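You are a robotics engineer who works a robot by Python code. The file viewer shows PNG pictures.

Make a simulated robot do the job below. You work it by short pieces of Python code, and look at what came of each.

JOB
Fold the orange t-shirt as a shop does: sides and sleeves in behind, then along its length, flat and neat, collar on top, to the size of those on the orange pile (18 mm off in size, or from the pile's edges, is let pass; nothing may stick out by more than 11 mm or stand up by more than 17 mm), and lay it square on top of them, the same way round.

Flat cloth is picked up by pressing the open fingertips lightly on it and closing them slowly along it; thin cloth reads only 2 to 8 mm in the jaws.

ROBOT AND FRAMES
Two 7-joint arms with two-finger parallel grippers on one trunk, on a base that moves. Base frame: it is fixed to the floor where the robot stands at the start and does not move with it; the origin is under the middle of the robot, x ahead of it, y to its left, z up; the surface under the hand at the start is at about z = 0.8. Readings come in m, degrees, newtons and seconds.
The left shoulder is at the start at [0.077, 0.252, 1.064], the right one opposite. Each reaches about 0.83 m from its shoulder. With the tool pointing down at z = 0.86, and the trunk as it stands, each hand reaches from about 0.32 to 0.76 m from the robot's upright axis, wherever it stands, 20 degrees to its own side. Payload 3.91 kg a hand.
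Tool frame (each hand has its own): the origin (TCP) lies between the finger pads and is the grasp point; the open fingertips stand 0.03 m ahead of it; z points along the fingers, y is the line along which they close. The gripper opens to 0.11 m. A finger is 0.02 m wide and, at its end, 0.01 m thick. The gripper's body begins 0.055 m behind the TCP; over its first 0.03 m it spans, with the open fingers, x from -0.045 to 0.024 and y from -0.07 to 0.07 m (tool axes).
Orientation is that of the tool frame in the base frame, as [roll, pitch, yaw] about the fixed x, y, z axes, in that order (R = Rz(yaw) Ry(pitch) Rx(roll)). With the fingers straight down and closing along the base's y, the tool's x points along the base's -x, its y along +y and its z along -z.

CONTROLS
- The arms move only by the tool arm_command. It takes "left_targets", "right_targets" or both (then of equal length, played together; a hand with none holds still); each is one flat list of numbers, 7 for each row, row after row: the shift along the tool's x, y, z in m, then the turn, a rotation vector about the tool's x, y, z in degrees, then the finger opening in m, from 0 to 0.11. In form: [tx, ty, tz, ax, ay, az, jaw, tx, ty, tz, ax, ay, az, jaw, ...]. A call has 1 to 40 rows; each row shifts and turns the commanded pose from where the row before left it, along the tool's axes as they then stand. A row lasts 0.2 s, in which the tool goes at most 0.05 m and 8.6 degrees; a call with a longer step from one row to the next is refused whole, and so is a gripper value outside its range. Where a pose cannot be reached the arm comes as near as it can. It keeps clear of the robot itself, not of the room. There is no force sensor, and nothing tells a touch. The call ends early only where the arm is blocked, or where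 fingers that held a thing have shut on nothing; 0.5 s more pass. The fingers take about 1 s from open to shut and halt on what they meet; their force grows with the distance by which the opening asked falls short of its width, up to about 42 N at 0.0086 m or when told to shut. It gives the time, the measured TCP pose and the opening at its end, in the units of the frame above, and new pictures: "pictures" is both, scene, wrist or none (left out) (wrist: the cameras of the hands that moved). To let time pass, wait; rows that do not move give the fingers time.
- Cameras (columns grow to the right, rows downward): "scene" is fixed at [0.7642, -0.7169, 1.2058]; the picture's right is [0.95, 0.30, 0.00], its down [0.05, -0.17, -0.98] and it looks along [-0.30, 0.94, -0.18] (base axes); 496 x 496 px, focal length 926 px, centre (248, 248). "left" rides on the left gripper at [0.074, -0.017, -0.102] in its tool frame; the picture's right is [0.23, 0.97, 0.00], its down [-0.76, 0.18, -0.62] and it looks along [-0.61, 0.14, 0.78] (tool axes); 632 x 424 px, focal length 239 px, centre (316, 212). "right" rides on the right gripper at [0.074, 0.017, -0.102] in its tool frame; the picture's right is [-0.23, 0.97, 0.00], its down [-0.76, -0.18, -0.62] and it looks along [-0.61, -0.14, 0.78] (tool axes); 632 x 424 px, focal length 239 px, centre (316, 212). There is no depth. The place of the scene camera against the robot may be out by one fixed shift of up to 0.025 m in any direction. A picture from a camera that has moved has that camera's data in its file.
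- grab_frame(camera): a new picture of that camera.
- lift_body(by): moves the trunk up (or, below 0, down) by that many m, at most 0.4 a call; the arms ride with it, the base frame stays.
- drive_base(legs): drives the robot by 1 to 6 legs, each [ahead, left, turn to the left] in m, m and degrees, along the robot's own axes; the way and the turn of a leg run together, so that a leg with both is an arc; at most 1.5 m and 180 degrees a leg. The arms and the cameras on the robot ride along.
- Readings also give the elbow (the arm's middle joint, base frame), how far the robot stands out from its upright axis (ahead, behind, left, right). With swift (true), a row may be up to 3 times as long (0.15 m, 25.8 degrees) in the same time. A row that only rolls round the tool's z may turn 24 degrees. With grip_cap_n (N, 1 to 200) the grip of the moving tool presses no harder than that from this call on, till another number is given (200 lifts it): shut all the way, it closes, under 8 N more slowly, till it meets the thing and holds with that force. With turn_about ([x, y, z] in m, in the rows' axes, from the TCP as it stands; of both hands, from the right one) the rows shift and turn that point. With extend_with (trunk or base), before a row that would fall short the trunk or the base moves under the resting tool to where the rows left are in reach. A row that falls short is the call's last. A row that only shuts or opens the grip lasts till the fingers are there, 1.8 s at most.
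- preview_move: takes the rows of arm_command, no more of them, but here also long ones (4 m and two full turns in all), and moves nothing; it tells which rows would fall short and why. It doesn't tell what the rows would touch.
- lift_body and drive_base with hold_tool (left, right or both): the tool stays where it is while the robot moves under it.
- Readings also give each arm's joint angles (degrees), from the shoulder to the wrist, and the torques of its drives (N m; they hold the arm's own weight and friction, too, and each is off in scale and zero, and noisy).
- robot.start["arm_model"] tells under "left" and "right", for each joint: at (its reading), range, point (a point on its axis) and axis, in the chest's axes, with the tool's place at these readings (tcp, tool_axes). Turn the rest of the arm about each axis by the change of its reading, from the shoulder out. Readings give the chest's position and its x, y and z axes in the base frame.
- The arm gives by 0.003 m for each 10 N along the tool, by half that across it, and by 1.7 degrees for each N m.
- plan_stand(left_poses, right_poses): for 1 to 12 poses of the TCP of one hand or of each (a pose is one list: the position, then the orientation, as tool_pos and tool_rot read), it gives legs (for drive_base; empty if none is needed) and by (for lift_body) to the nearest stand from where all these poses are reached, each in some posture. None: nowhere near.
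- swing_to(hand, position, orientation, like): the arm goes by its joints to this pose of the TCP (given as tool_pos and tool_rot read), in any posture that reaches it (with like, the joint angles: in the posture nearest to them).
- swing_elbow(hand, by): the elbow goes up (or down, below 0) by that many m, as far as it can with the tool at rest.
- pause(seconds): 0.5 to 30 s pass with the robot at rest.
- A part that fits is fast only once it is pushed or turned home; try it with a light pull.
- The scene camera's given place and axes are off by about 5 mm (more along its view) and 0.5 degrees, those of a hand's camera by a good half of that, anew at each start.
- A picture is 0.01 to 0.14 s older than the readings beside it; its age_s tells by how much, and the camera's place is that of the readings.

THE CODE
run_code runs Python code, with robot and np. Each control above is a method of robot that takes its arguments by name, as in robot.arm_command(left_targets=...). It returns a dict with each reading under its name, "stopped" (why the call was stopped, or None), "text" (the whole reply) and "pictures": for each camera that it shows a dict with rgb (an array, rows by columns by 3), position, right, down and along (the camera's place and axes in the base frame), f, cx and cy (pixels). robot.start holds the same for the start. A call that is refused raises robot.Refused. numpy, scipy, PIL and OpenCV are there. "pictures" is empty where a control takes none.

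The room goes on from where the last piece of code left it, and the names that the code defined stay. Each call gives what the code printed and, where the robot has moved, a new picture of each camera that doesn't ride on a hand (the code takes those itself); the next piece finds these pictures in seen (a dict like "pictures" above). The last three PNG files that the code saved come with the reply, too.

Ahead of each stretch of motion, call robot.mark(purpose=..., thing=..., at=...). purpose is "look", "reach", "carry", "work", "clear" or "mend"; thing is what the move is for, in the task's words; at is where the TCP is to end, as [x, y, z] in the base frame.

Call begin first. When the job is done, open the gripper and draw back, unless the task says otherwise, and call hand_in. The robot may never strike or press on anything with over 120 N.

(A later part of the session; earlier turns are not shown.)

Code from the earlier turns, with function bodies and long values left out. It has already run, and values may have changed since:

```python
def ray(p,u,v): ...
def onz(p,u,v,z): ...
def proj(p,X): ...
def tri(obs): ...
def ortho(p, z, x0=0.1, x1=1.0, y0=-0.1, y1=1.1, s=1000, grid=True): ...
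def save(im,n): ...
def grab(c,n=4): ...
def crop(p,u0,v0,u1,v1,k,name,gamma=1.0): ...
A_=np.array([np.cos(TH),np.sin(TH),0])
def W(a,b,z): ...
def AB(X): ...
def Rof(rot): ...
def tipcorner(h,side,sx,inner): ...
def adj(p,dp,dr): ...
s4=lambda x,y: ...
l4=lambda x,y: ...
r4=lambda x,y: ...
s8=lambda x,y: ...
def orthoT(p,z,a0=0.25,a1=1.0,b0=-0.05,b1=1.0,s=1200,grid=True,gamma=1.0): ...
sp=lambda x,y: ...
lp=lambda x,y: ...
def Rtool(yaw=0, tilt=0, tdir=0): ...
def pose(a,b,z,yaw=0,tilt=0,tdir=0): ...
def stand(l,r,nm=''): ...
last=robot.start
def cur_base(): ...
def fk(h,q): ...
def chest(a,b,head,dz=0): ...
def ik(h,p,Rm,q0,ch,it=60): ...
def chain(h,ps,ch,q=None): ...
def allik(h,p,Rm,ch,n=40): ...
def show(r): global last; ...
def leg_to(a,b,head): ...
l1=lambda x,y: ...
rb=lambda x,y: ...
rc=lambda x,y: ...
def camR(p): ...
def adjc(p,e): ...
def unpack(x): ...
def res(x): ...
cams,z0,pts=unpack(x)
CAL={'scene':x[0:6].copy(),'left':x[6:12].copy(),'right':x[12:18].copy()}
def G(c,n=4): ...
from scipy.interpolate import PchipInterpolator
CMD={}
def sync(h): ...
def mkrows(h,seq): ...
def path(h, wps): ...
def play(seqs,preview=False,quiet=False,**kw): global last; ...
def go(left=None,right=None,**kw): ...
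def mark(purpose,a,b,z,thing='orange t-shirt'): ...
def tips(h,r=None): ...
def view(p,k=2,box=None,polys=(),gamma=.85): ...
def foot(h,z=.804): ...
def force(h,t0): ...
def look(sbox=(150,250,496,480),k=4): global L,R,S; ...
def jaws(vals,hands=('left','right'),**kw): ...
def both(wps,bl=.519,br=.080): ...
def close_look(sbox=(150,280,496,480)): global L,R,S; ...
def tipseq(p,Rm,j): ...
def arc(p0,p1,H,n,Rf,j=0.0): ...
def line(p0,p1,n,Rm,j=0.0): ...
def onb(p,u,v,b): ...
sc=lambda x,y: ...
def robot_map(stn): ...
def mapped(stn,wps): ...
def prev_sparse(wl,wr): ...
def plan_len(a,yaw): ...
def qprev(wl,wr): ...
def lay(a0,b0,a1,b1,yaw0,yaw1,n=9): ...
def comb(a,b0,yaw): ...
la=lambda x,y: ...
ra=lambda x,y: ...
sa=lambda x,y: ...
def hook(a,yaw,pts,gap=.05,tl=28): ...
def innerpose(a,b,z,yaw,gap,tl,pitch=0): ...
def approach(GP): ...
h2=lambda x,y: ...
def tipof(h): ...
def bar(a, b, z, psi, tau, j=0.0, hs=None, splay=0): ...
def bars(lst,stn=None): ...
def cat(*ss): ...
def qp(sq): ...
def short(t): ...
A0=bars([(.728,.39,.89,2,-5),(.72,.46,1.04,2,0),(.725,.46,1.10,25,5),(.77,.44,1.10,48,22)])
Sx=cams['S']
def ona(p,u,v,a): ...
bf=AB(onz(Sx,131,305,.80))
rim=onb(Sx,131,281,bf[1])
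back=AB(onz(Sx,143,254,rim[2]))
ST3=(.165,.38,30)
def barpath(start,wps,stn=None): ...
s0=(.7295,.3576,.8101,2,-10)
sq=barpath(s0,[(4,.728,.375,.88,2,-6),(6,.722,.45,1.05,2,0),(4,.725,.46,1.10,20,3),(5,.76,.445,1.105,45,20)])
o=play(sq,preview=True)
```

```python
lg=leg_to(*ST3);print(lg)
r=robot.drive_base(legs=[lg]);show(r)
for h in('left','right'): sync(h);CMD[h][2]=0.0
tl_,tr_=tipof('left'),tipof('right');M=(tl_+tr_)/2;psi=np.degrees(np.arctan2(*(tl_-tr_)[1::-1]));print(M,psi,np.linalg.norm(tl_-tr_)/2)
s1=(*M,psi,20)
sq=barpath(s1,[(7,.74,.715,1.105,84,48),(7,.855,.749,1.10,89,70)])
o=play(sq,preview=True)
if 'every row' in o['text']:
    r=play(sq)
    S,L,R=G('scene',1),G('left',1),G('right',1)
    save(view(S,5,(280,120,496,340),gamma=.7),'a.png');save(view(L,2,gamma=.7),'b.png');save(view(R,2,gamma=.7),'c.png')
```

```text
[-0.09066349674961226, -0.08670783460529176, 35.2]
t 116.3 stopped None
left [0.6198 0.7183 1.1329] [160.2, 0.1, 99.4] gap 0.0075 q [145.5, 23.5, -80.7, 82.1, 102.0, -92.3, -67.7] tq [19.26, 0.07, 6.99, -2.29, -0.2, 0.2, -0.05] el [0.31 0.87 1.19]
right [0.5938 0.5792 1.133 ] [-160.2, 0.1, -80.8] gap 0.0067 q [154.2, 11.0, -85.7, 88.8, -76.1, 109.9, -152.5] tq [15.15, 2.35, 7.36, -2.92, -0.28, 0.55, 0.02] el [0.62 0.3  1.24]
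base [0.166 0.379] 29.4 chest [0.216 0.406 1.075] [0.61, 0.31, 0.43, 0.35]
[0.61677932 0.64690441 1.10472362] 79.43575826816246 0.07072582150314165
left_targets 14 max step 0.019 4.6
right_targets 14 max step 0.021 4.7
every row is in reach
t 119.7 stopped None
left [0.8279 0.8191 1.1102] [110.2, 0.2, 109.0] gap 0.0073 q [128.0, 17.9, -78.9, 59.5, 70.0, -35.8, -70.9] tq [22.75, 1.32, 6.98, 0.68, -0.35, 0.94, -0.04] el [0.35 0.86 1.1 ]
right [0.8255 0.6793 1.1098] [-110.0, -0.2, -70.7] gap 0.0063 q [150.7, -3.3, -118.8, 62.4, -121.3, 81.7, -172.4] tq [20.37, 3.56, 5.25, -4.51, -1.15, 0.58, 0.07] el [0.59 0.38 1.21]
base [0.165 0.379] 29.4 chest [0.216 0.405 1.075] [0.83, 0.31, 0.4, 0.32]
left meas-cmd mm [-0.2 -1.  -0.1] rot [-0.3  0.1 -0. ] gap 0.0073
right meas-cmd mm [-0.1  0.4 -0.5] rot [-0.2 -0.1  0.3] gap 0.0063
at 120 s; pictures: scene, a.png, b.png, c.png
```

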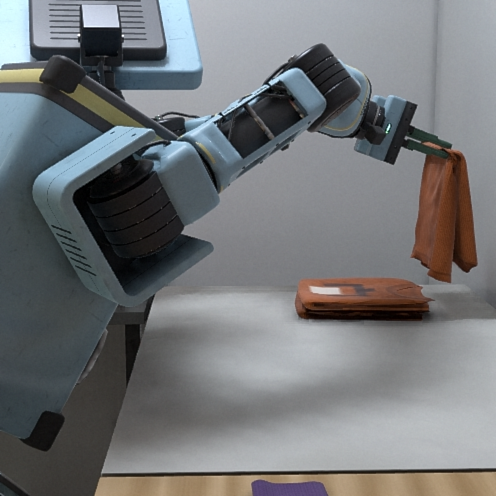

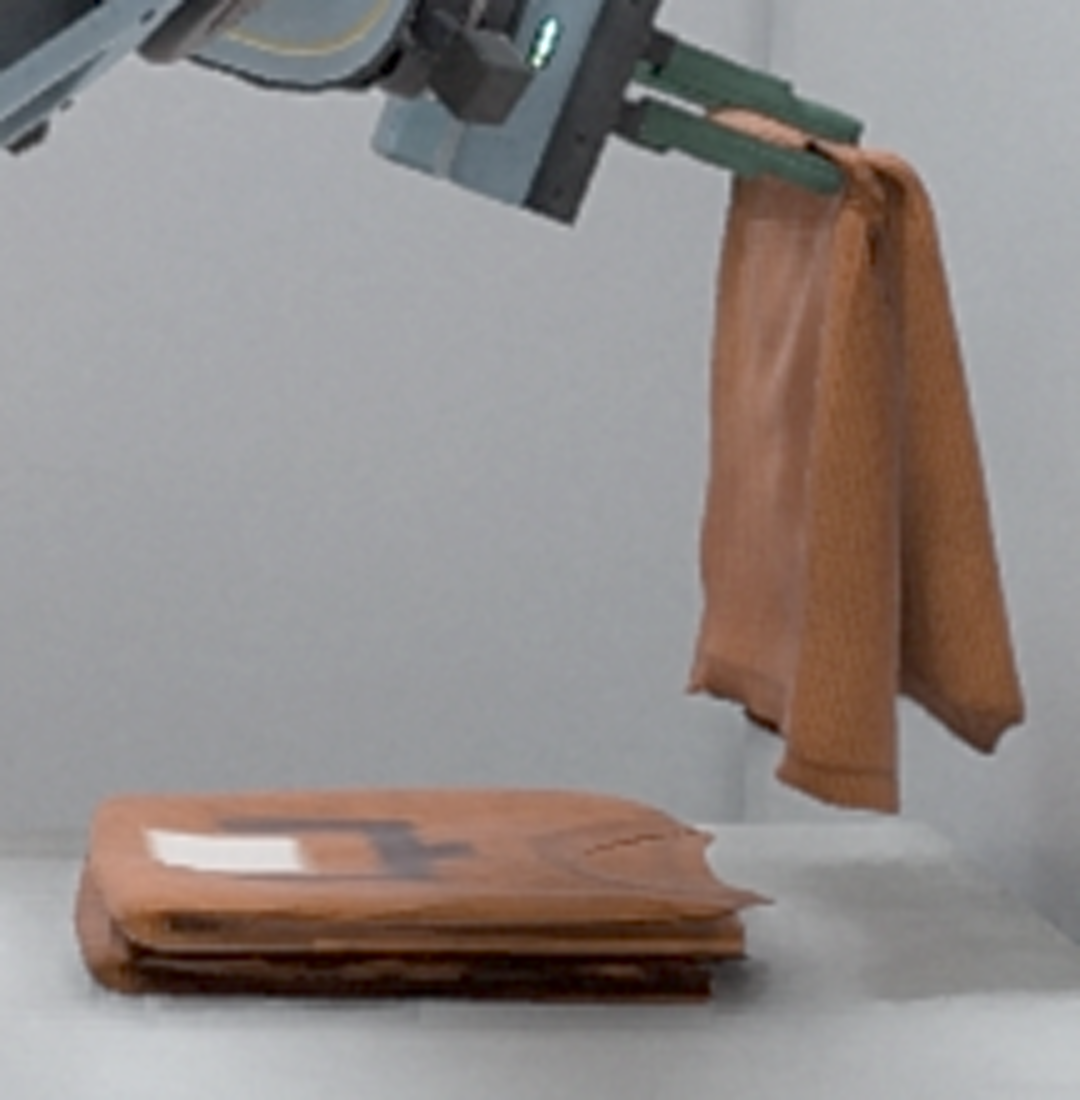

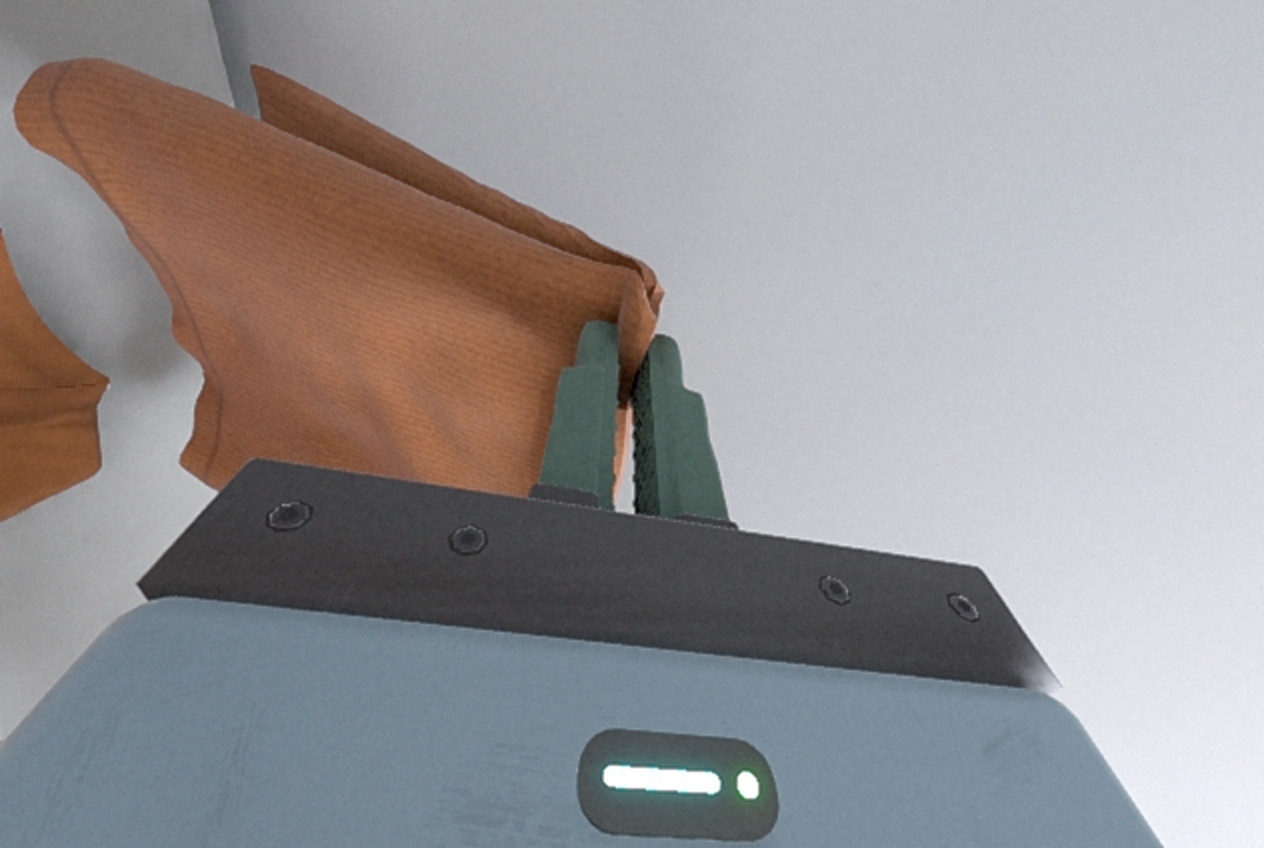

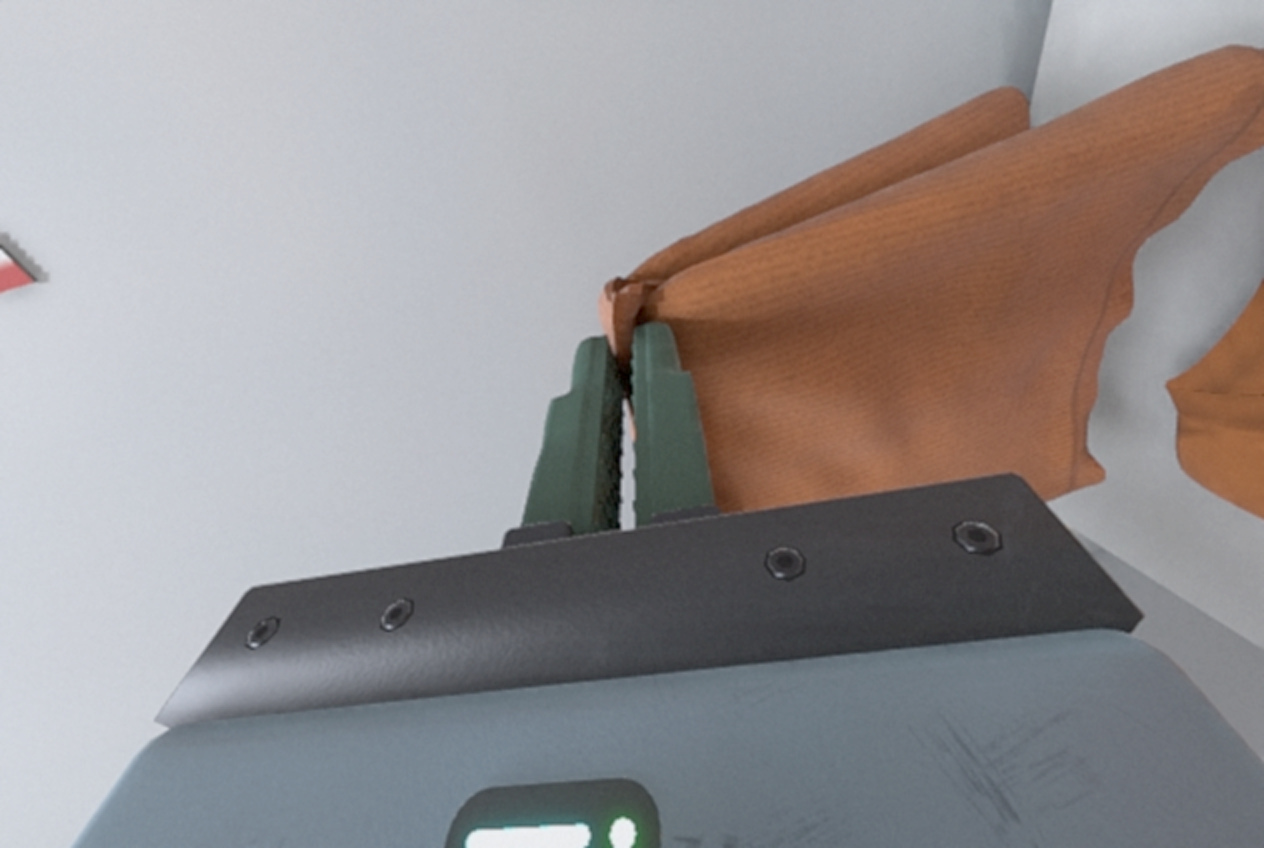

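```python
r0=robot.grab_frame(camera='scene');S=adj(r0['pictures']['scene'],CAL['scene'][:3],CAL['scene'][3:]);L=G('left',1);R=G('right',1)
save(view(S,8,(385,130,496,310),gamma=.6),'a.png');save(view(L,2,gamma=.7),'b.png');save(view(R,2,gamma=.7),'c.png')
s5=lambda x,y:(280+x/5,120+y/5)
for n,uv,b in[('tip',s5(850,168),.669),('hem near1',s5(895,812),.66),('hem near2',s5(780,778),.69),('hem far',s5(690,692),.83),('sh near',s5(992,752),.66),('collar near',s5(1024,718),.695),('bend',s5(925,190),.66)]:
    print(n,np.round(onb(S,*uv,b),3))
```

```text
tip [0.857 0.669 1.099]
hem near1 [0.879 0.66  0.871]
hem near2 [0.845 0.69  0.878]
hem far [0.842 0.83  0.884]
sh near [0.913 0.66  0.892]
collar near [0.934 0.695 0.898]
bend [0.881 0.66  1.092]
at 123 s; pictures: a.png, b.png, c.png
```

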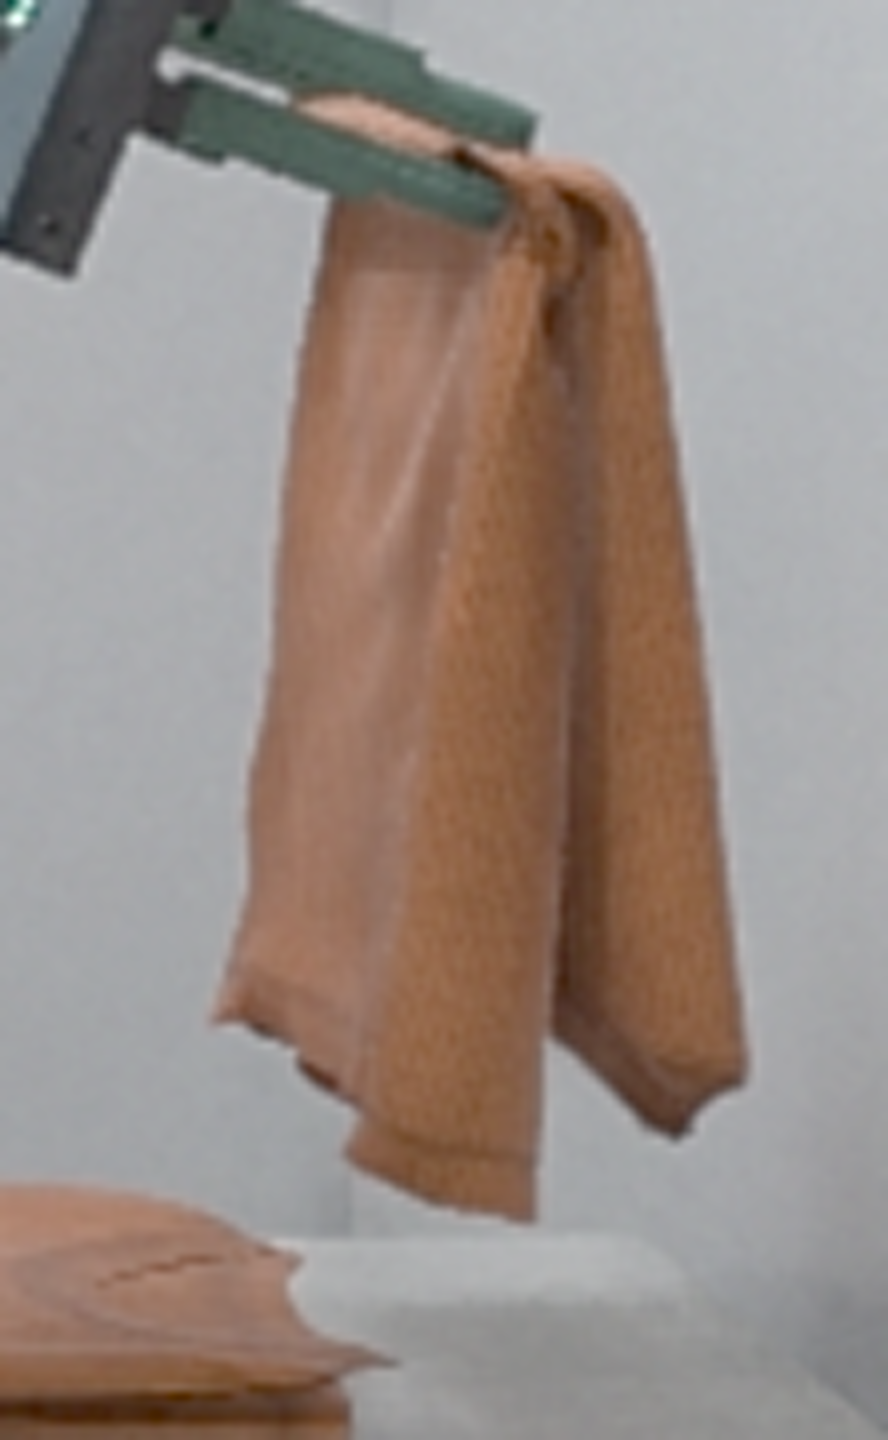

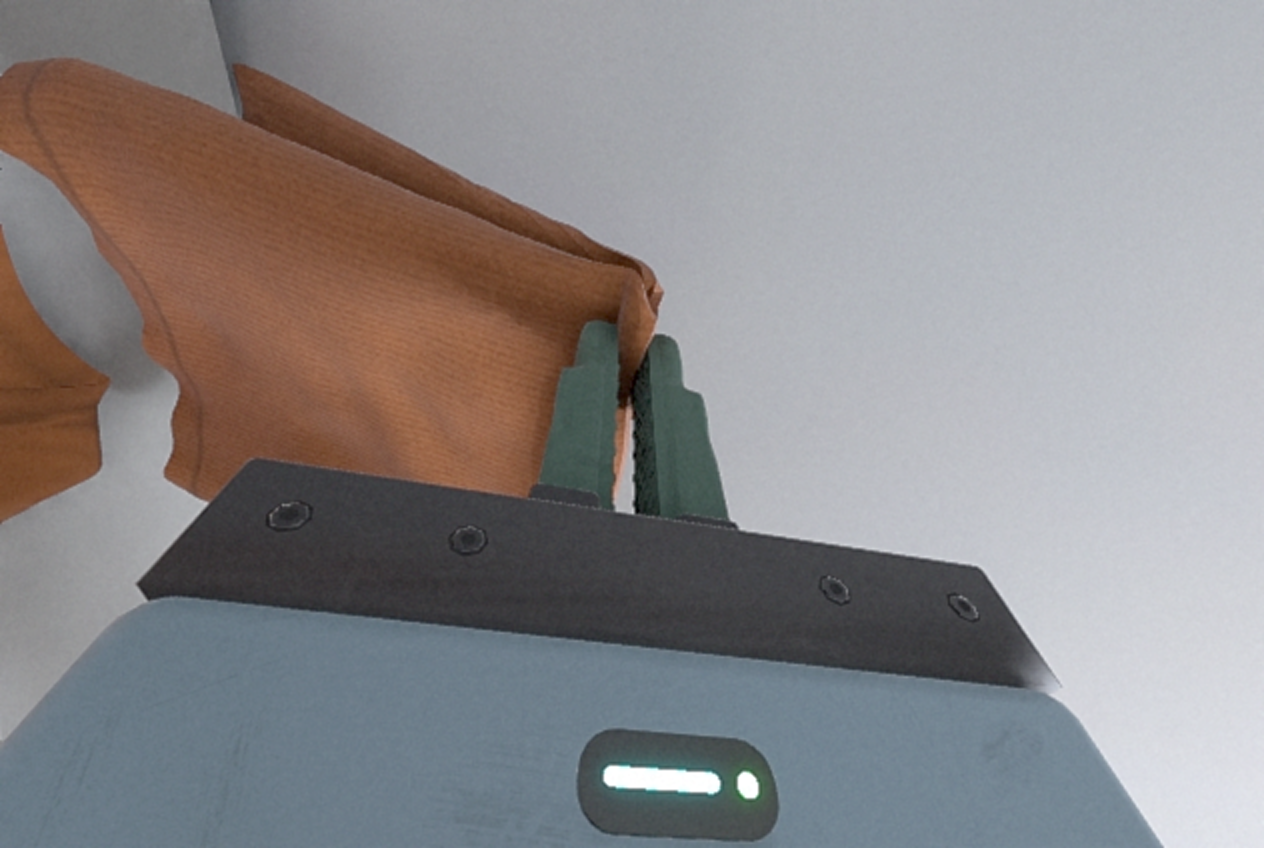

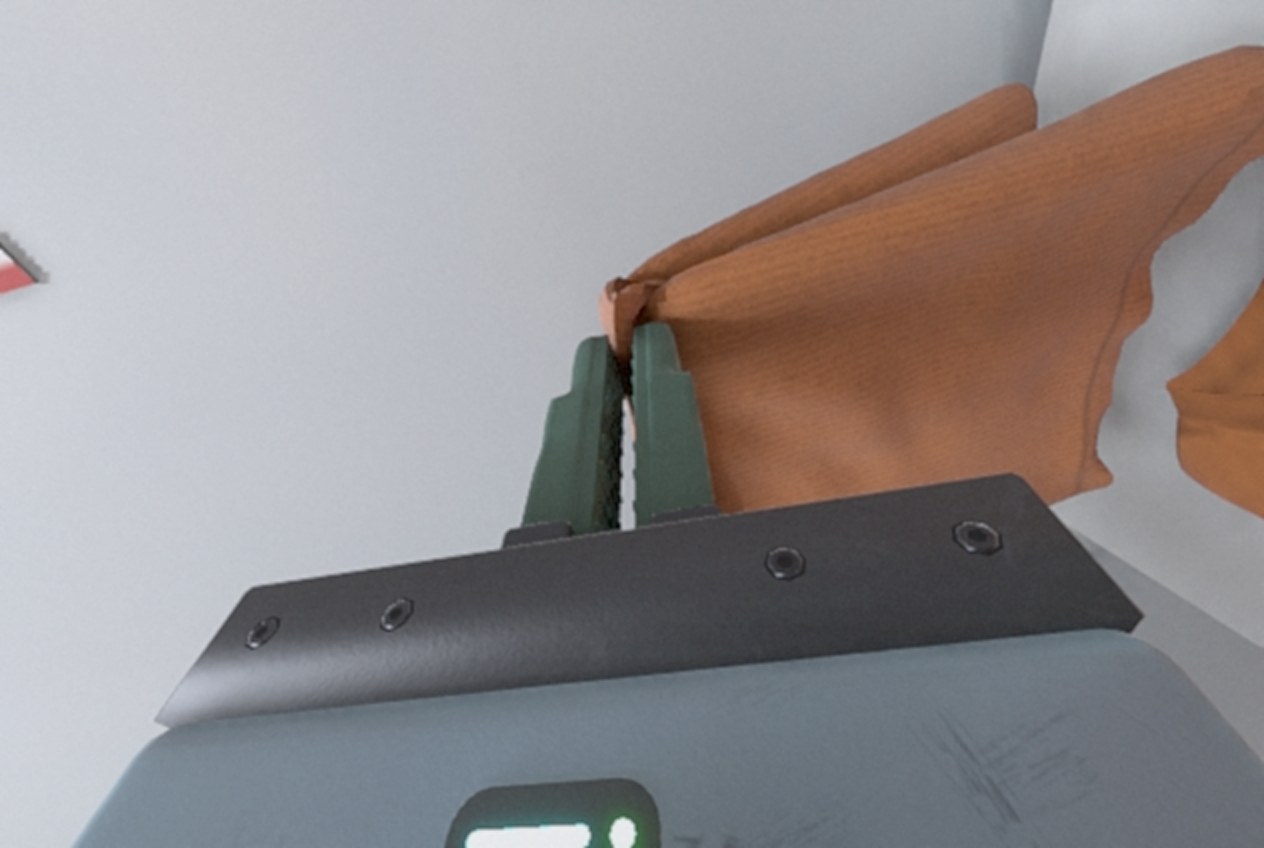

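```python
s1=(.855,.749,1.10,89,70)
sq=barpath(s1,[(4,.838,.749,1.058,89,68),(7,.745,.749,.985,89,60)])
full=barpath(s1,[(4,.838,.749,1.058,89,68),(7,.745,.749,.985,89,60),(10,.613,.749,.857,89,45)])
print(qp(full))
o=play(sq,preview=True)
if 'every row' in o['text']:
    r=play(sq)
    S,L,R=G('scene',2),G('left',1),G('right',1)
    save(view(S,6,(280,180,496,340),gamma=.6),'a.png');save(view(L,2,gamma=.7),'b.png');save(view(R,2,gamma=.7),'c.png')
```

```text
every row is in reach
left_targets 11 max step 0.02 1.5
right_targets 11 max step 0.02 1.5
every row is in reach
t 125.3 stopped None
left [0.72   0.8187 0.9993] [120.0, 0.0, 109.2] gap 0.0073 q [120.5, 37.0, -82.8, 92.2, 57.1, -43.3, -52.6] tq [20.37, 0.36, 8.65, 0.07, -0.3, 0.63, -0.13] el [0.27 0.93 1.06]
right [0.7172 0.6781 0.9997] [-120.0, 0.0, -71.0] gap 0.0063 q [146.7, -4.6, -116.2, 80.8, -116.3, 91.0, -154.9] tq [17.69, 3.07, 6.38, -3.86, -0.8, 0.73, 0.01] el [0.59 0.39 1.19]
base [0.165 0.379] 29.4 chest [0.216 0.405 1.076] [0.74, 0.31, 0.5, 0.31]
left meas-cmd mm [-0.2 -1.3 -0.7] rot [ 0.  -0.   0.2] gap 0.0073
right meas-cmd mm [-0.6 -0.8 -0.3] rot [ 0. -0.  0.] gap 0.0063
at 126 s; pictures: scene, a.png, b.png, c.png
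```

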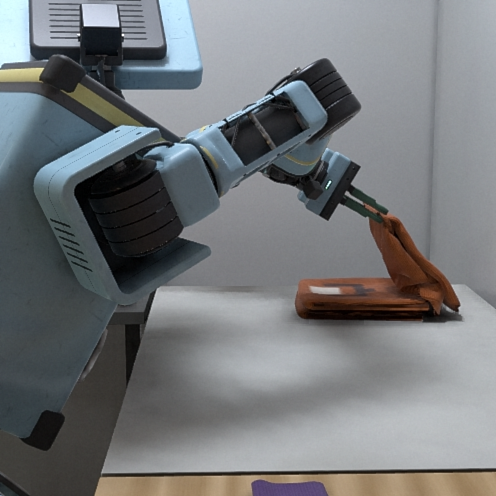

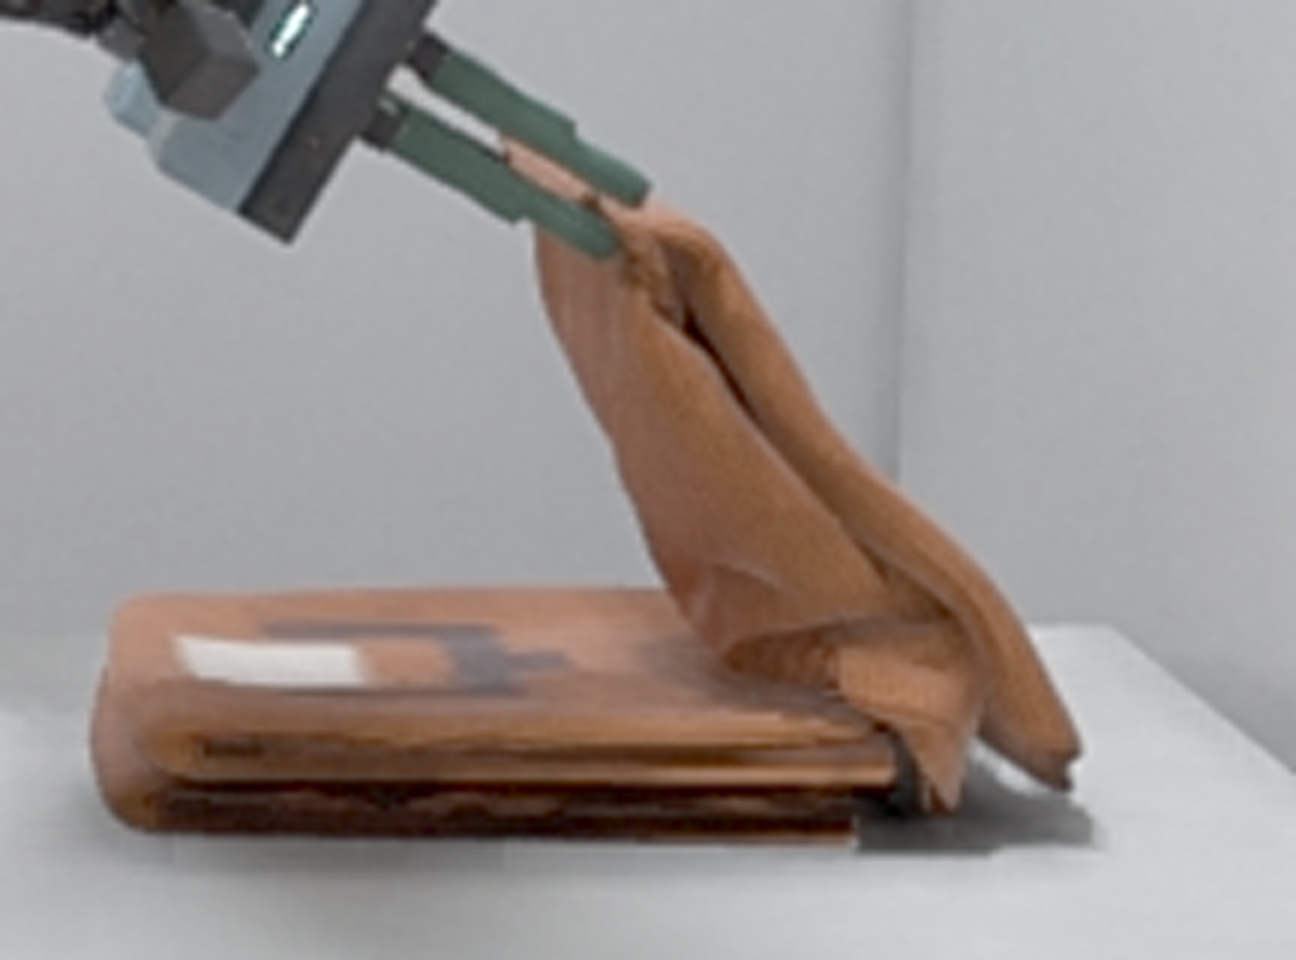

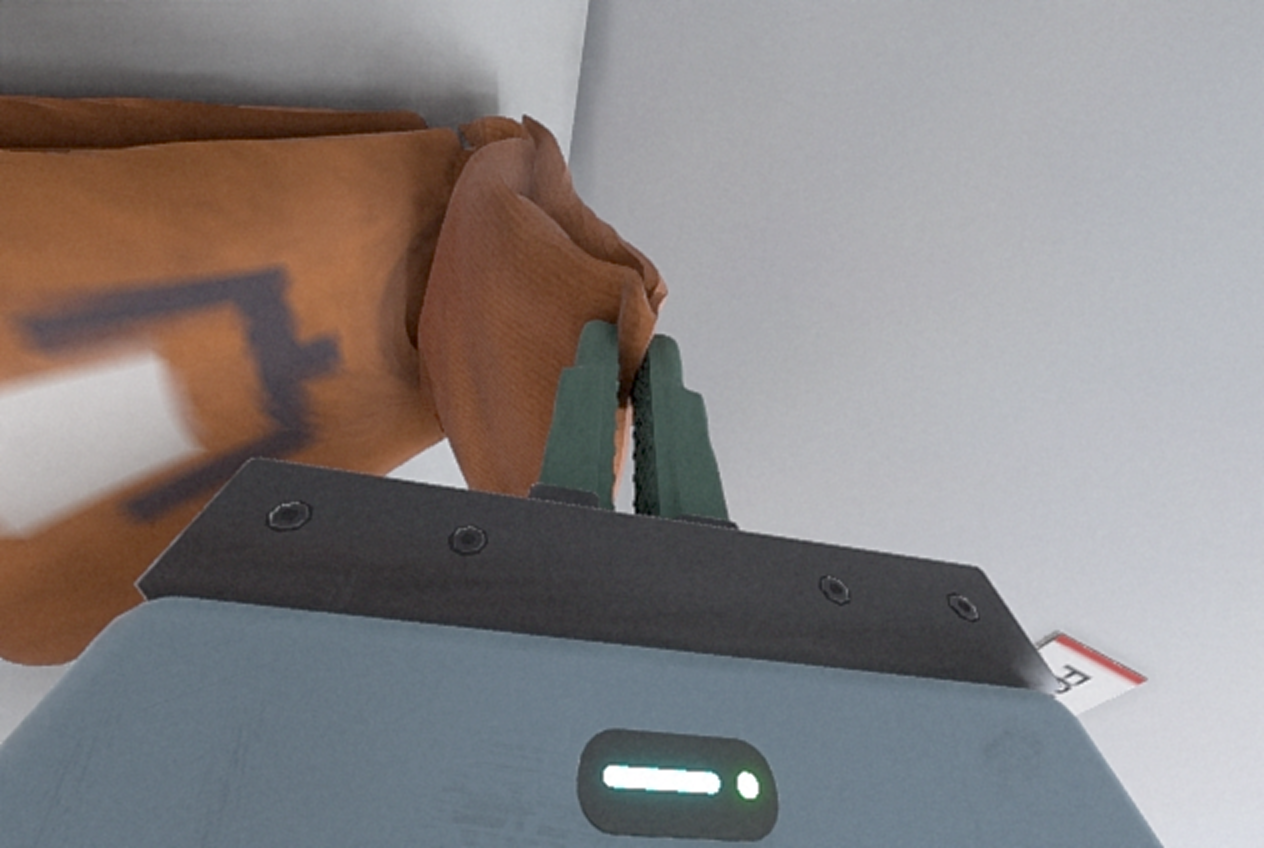

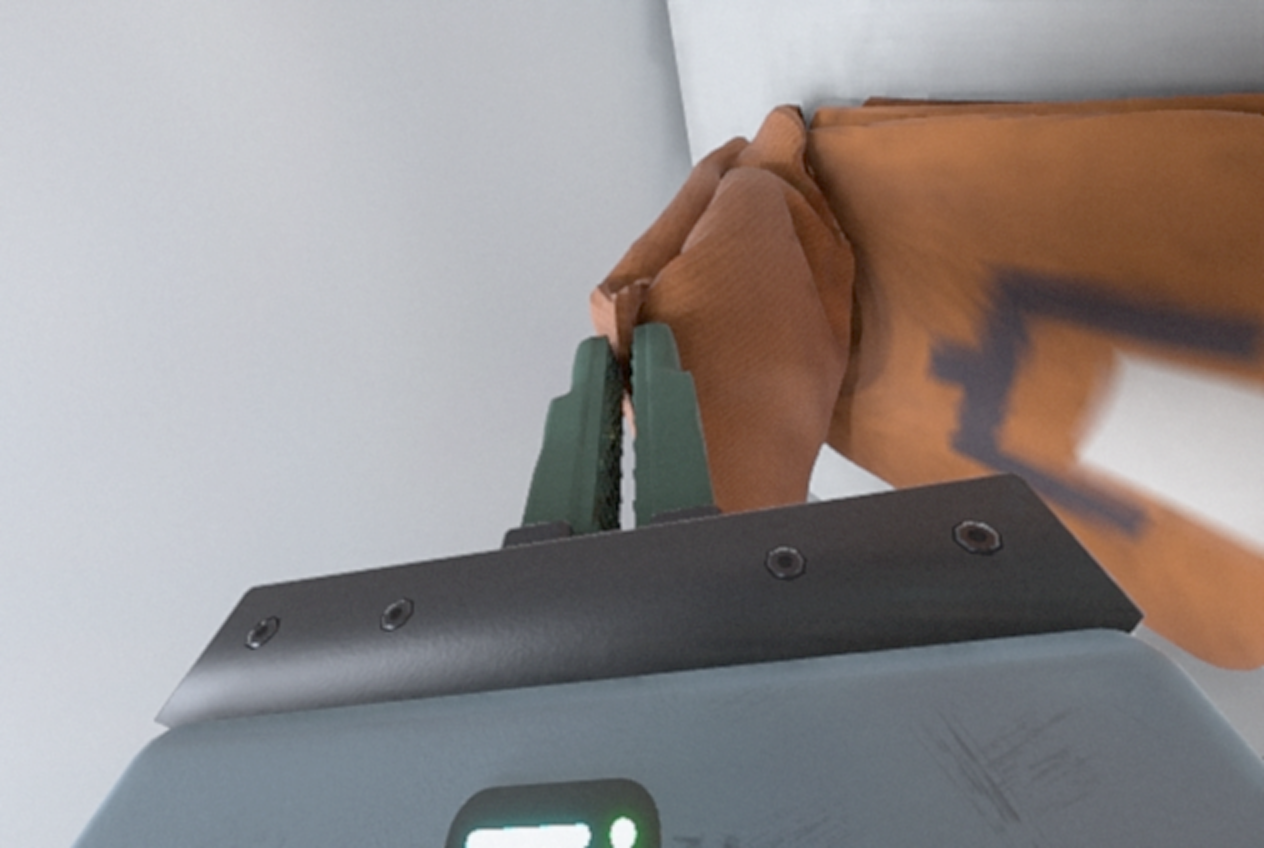

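```python
s1=(.745,.749,.985,89,60)
sq=barpath(s1,[(6,.672,.749,.968,89,56)])
o=play(sq,preview=True)
if 'every row' in o['text']:
    r=play(sq)
    S,L,R=G('scene',2),G('left',1),G('right',1)
    save(view(S,7,(280,200,476,335),gamma=.6),'a.png');save(view(L,3,(100,20,450,280),gamma=.6),'b.png');save(view(R,3,(200,20,550,280),gamma=.6),'c.png')
```

```text
left_targets 6 max step 0.012 0.7
right_targets 6 max step 0.012 0.7
every row is in reach
t 127.5 stopped None
left [0.6477 0.8195 0.985 ] [123.8, -0.2, 109.2] gap 0.0073 q [121.3, 47.5, -84.1, 107.5, 57.2, -48.1, -48.4] tq [17.1, 0.47, 8.58, 0.52, -0.53, 0.59, -0.06] el [0.21 0.95 1.06]
right [0.6451 0.6788 0.9846] [-124.2, 0.0, -70.8] gap 0.0063 q [147.3, -7.5, -111.8, 87.2, -111.0, 96.6, -148.3] tq [16.13, 3.29, 6.63, -3.46, -0.77, 0.79, 0.0] el [0.58 0.4  1.19]
base [0.165 0.379] 29.4 chest [0.216 0.405 1.074] [0.67, 0.31, 0.54, 0.31]
left meas-cmd mm [-0.6 -0.5  0.2] rot [ 0.3 -0.1  0.2] gap 0.0073
right meas-cmd mm [-0.8 -0.1 -0.2] rot [-0.1  0.2  0.2] gap 0.0063
at 128 s; pictures: scene, a.png, b.png, c.png
```

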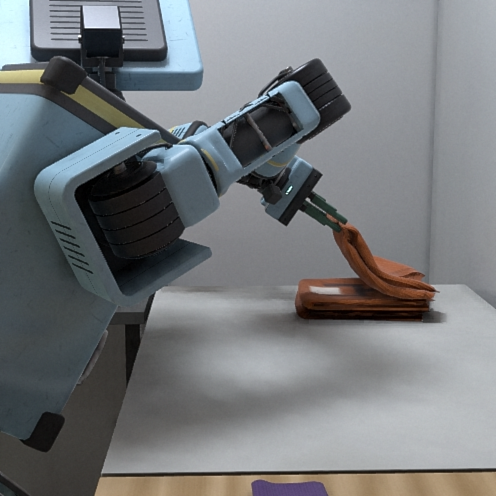

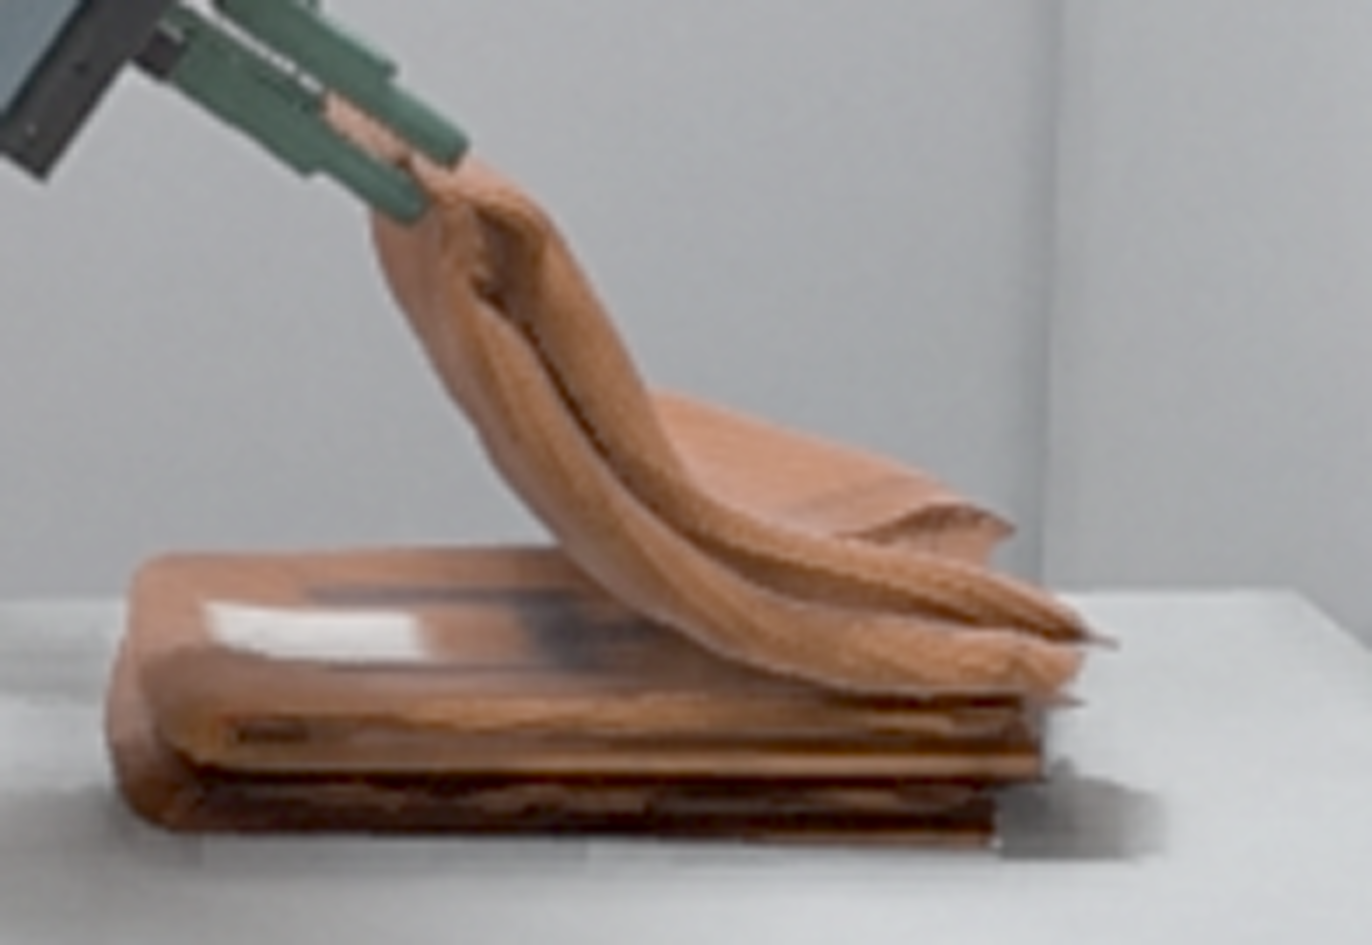

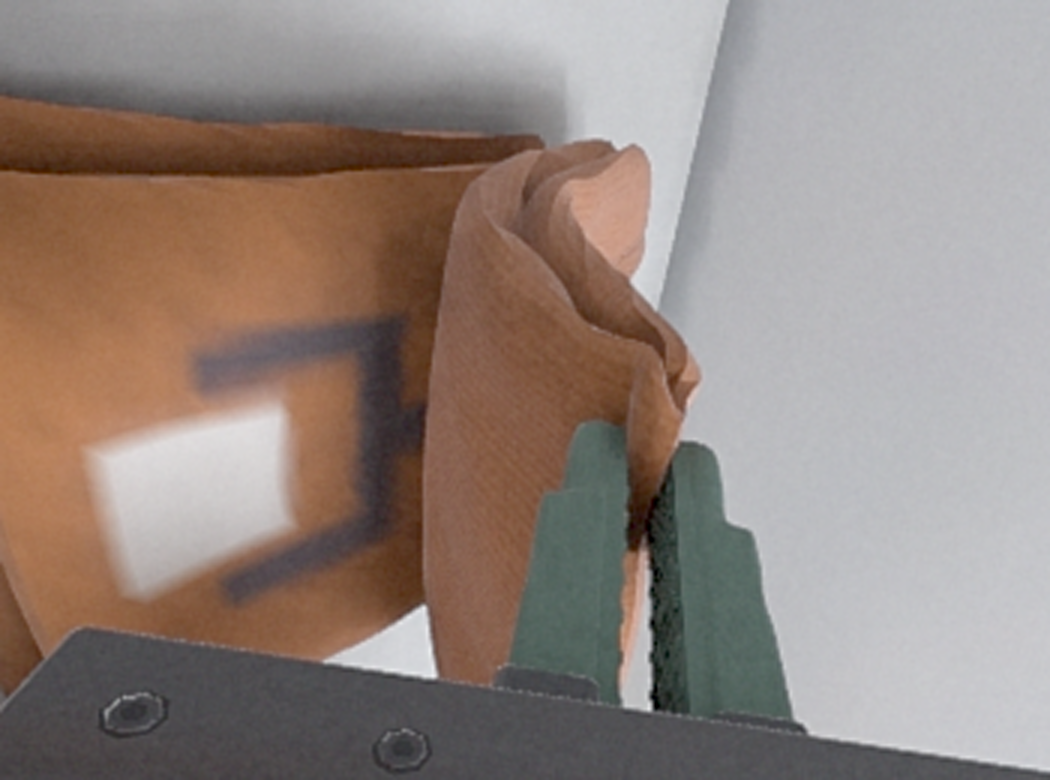

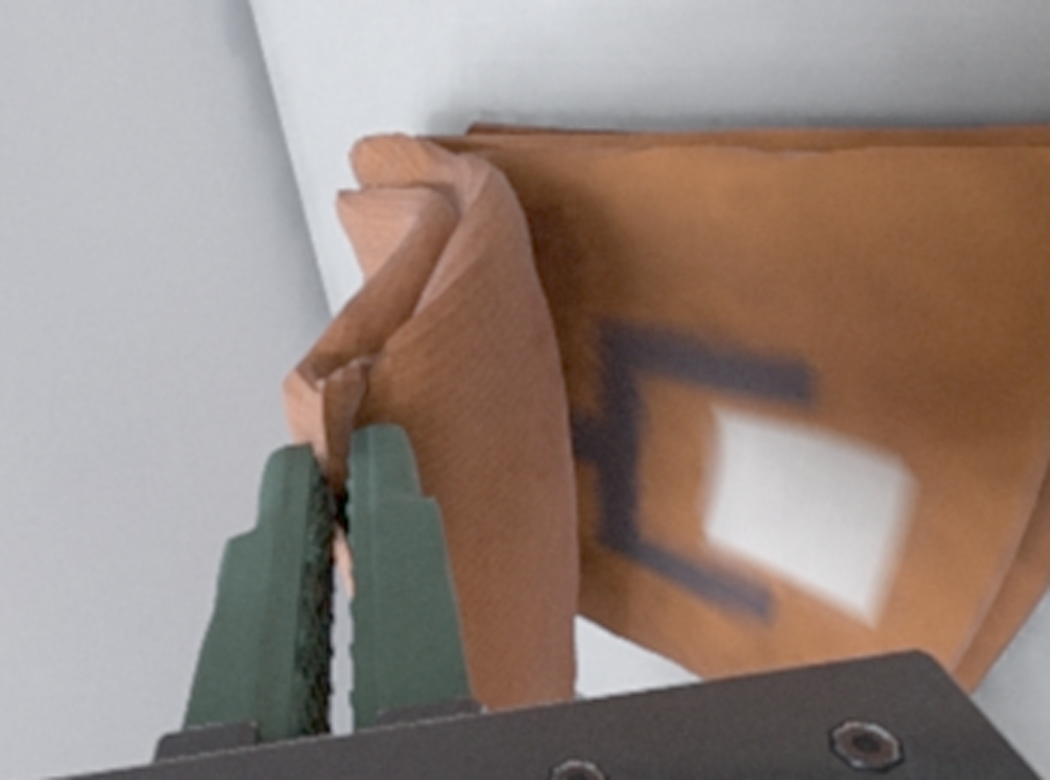

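```python
s1=(.672,.749,.968,89,56)
sq=barpath(s1,[(3,.648,.749,.932,89,55),(3,.628,.749,.892,89,53),(4,.616,.749,.859,89,52)])
o=play(sq,preview=True)
if 'every row' in o['text']:
    r=play(sq)
    S,L,R=G('scene',2),G('left',1),G('right',1)
    save(view(S,7,(260,220,456,335),gamma=.6),'a.png');save(view(L,2,gamma=.7),'b.png');save(view(R,2,gamma=.7),'c.png')
```

```text
left_targets 10 max step 0.015 0.8
right_targets 10 max step 0.015 0.8
every row is in reach
t 130.5 stopped None
left [0.5929 0.8191 0.8774] [128.1, -0.1, 109.2] gap 0.0073 q [109.7, 54.4, -87.3, 115.7, 44.9, -44.8, -42.8] tq [15.46, 1.81, 7.94, 1.42, -0.32, 0.39, -0.11] el [0.17 0.96 1.02]
right [0.5904 0.6783 0.877 ] [-127.8, 0.0, -70.9] gap 0.0063 q [132.9, -12.2, -112.5, 88.9, -118.0, 100.5, -138.1] tq [15.31, 0.89, 6.91, -1.54, -0.58, 0.74, 0.04] el [0.58 0.43 1.11]
base [0.165 0.379] 29.4 chest [0.216 0.405 1.075] [0.62, 0.31, 0.57, 0.32]
left meas-cmd mm [-0.7 -0.9 -0.1] rot [0.1 0.1 0.2] gap 0.0073
right meas-cmd mm [-0.7 -0.6 -0.5] rot [ 0.1 -0.2  0.1] gap 0.0063
at 130 s; pictures: scene, a.png, b.png, c.png
```

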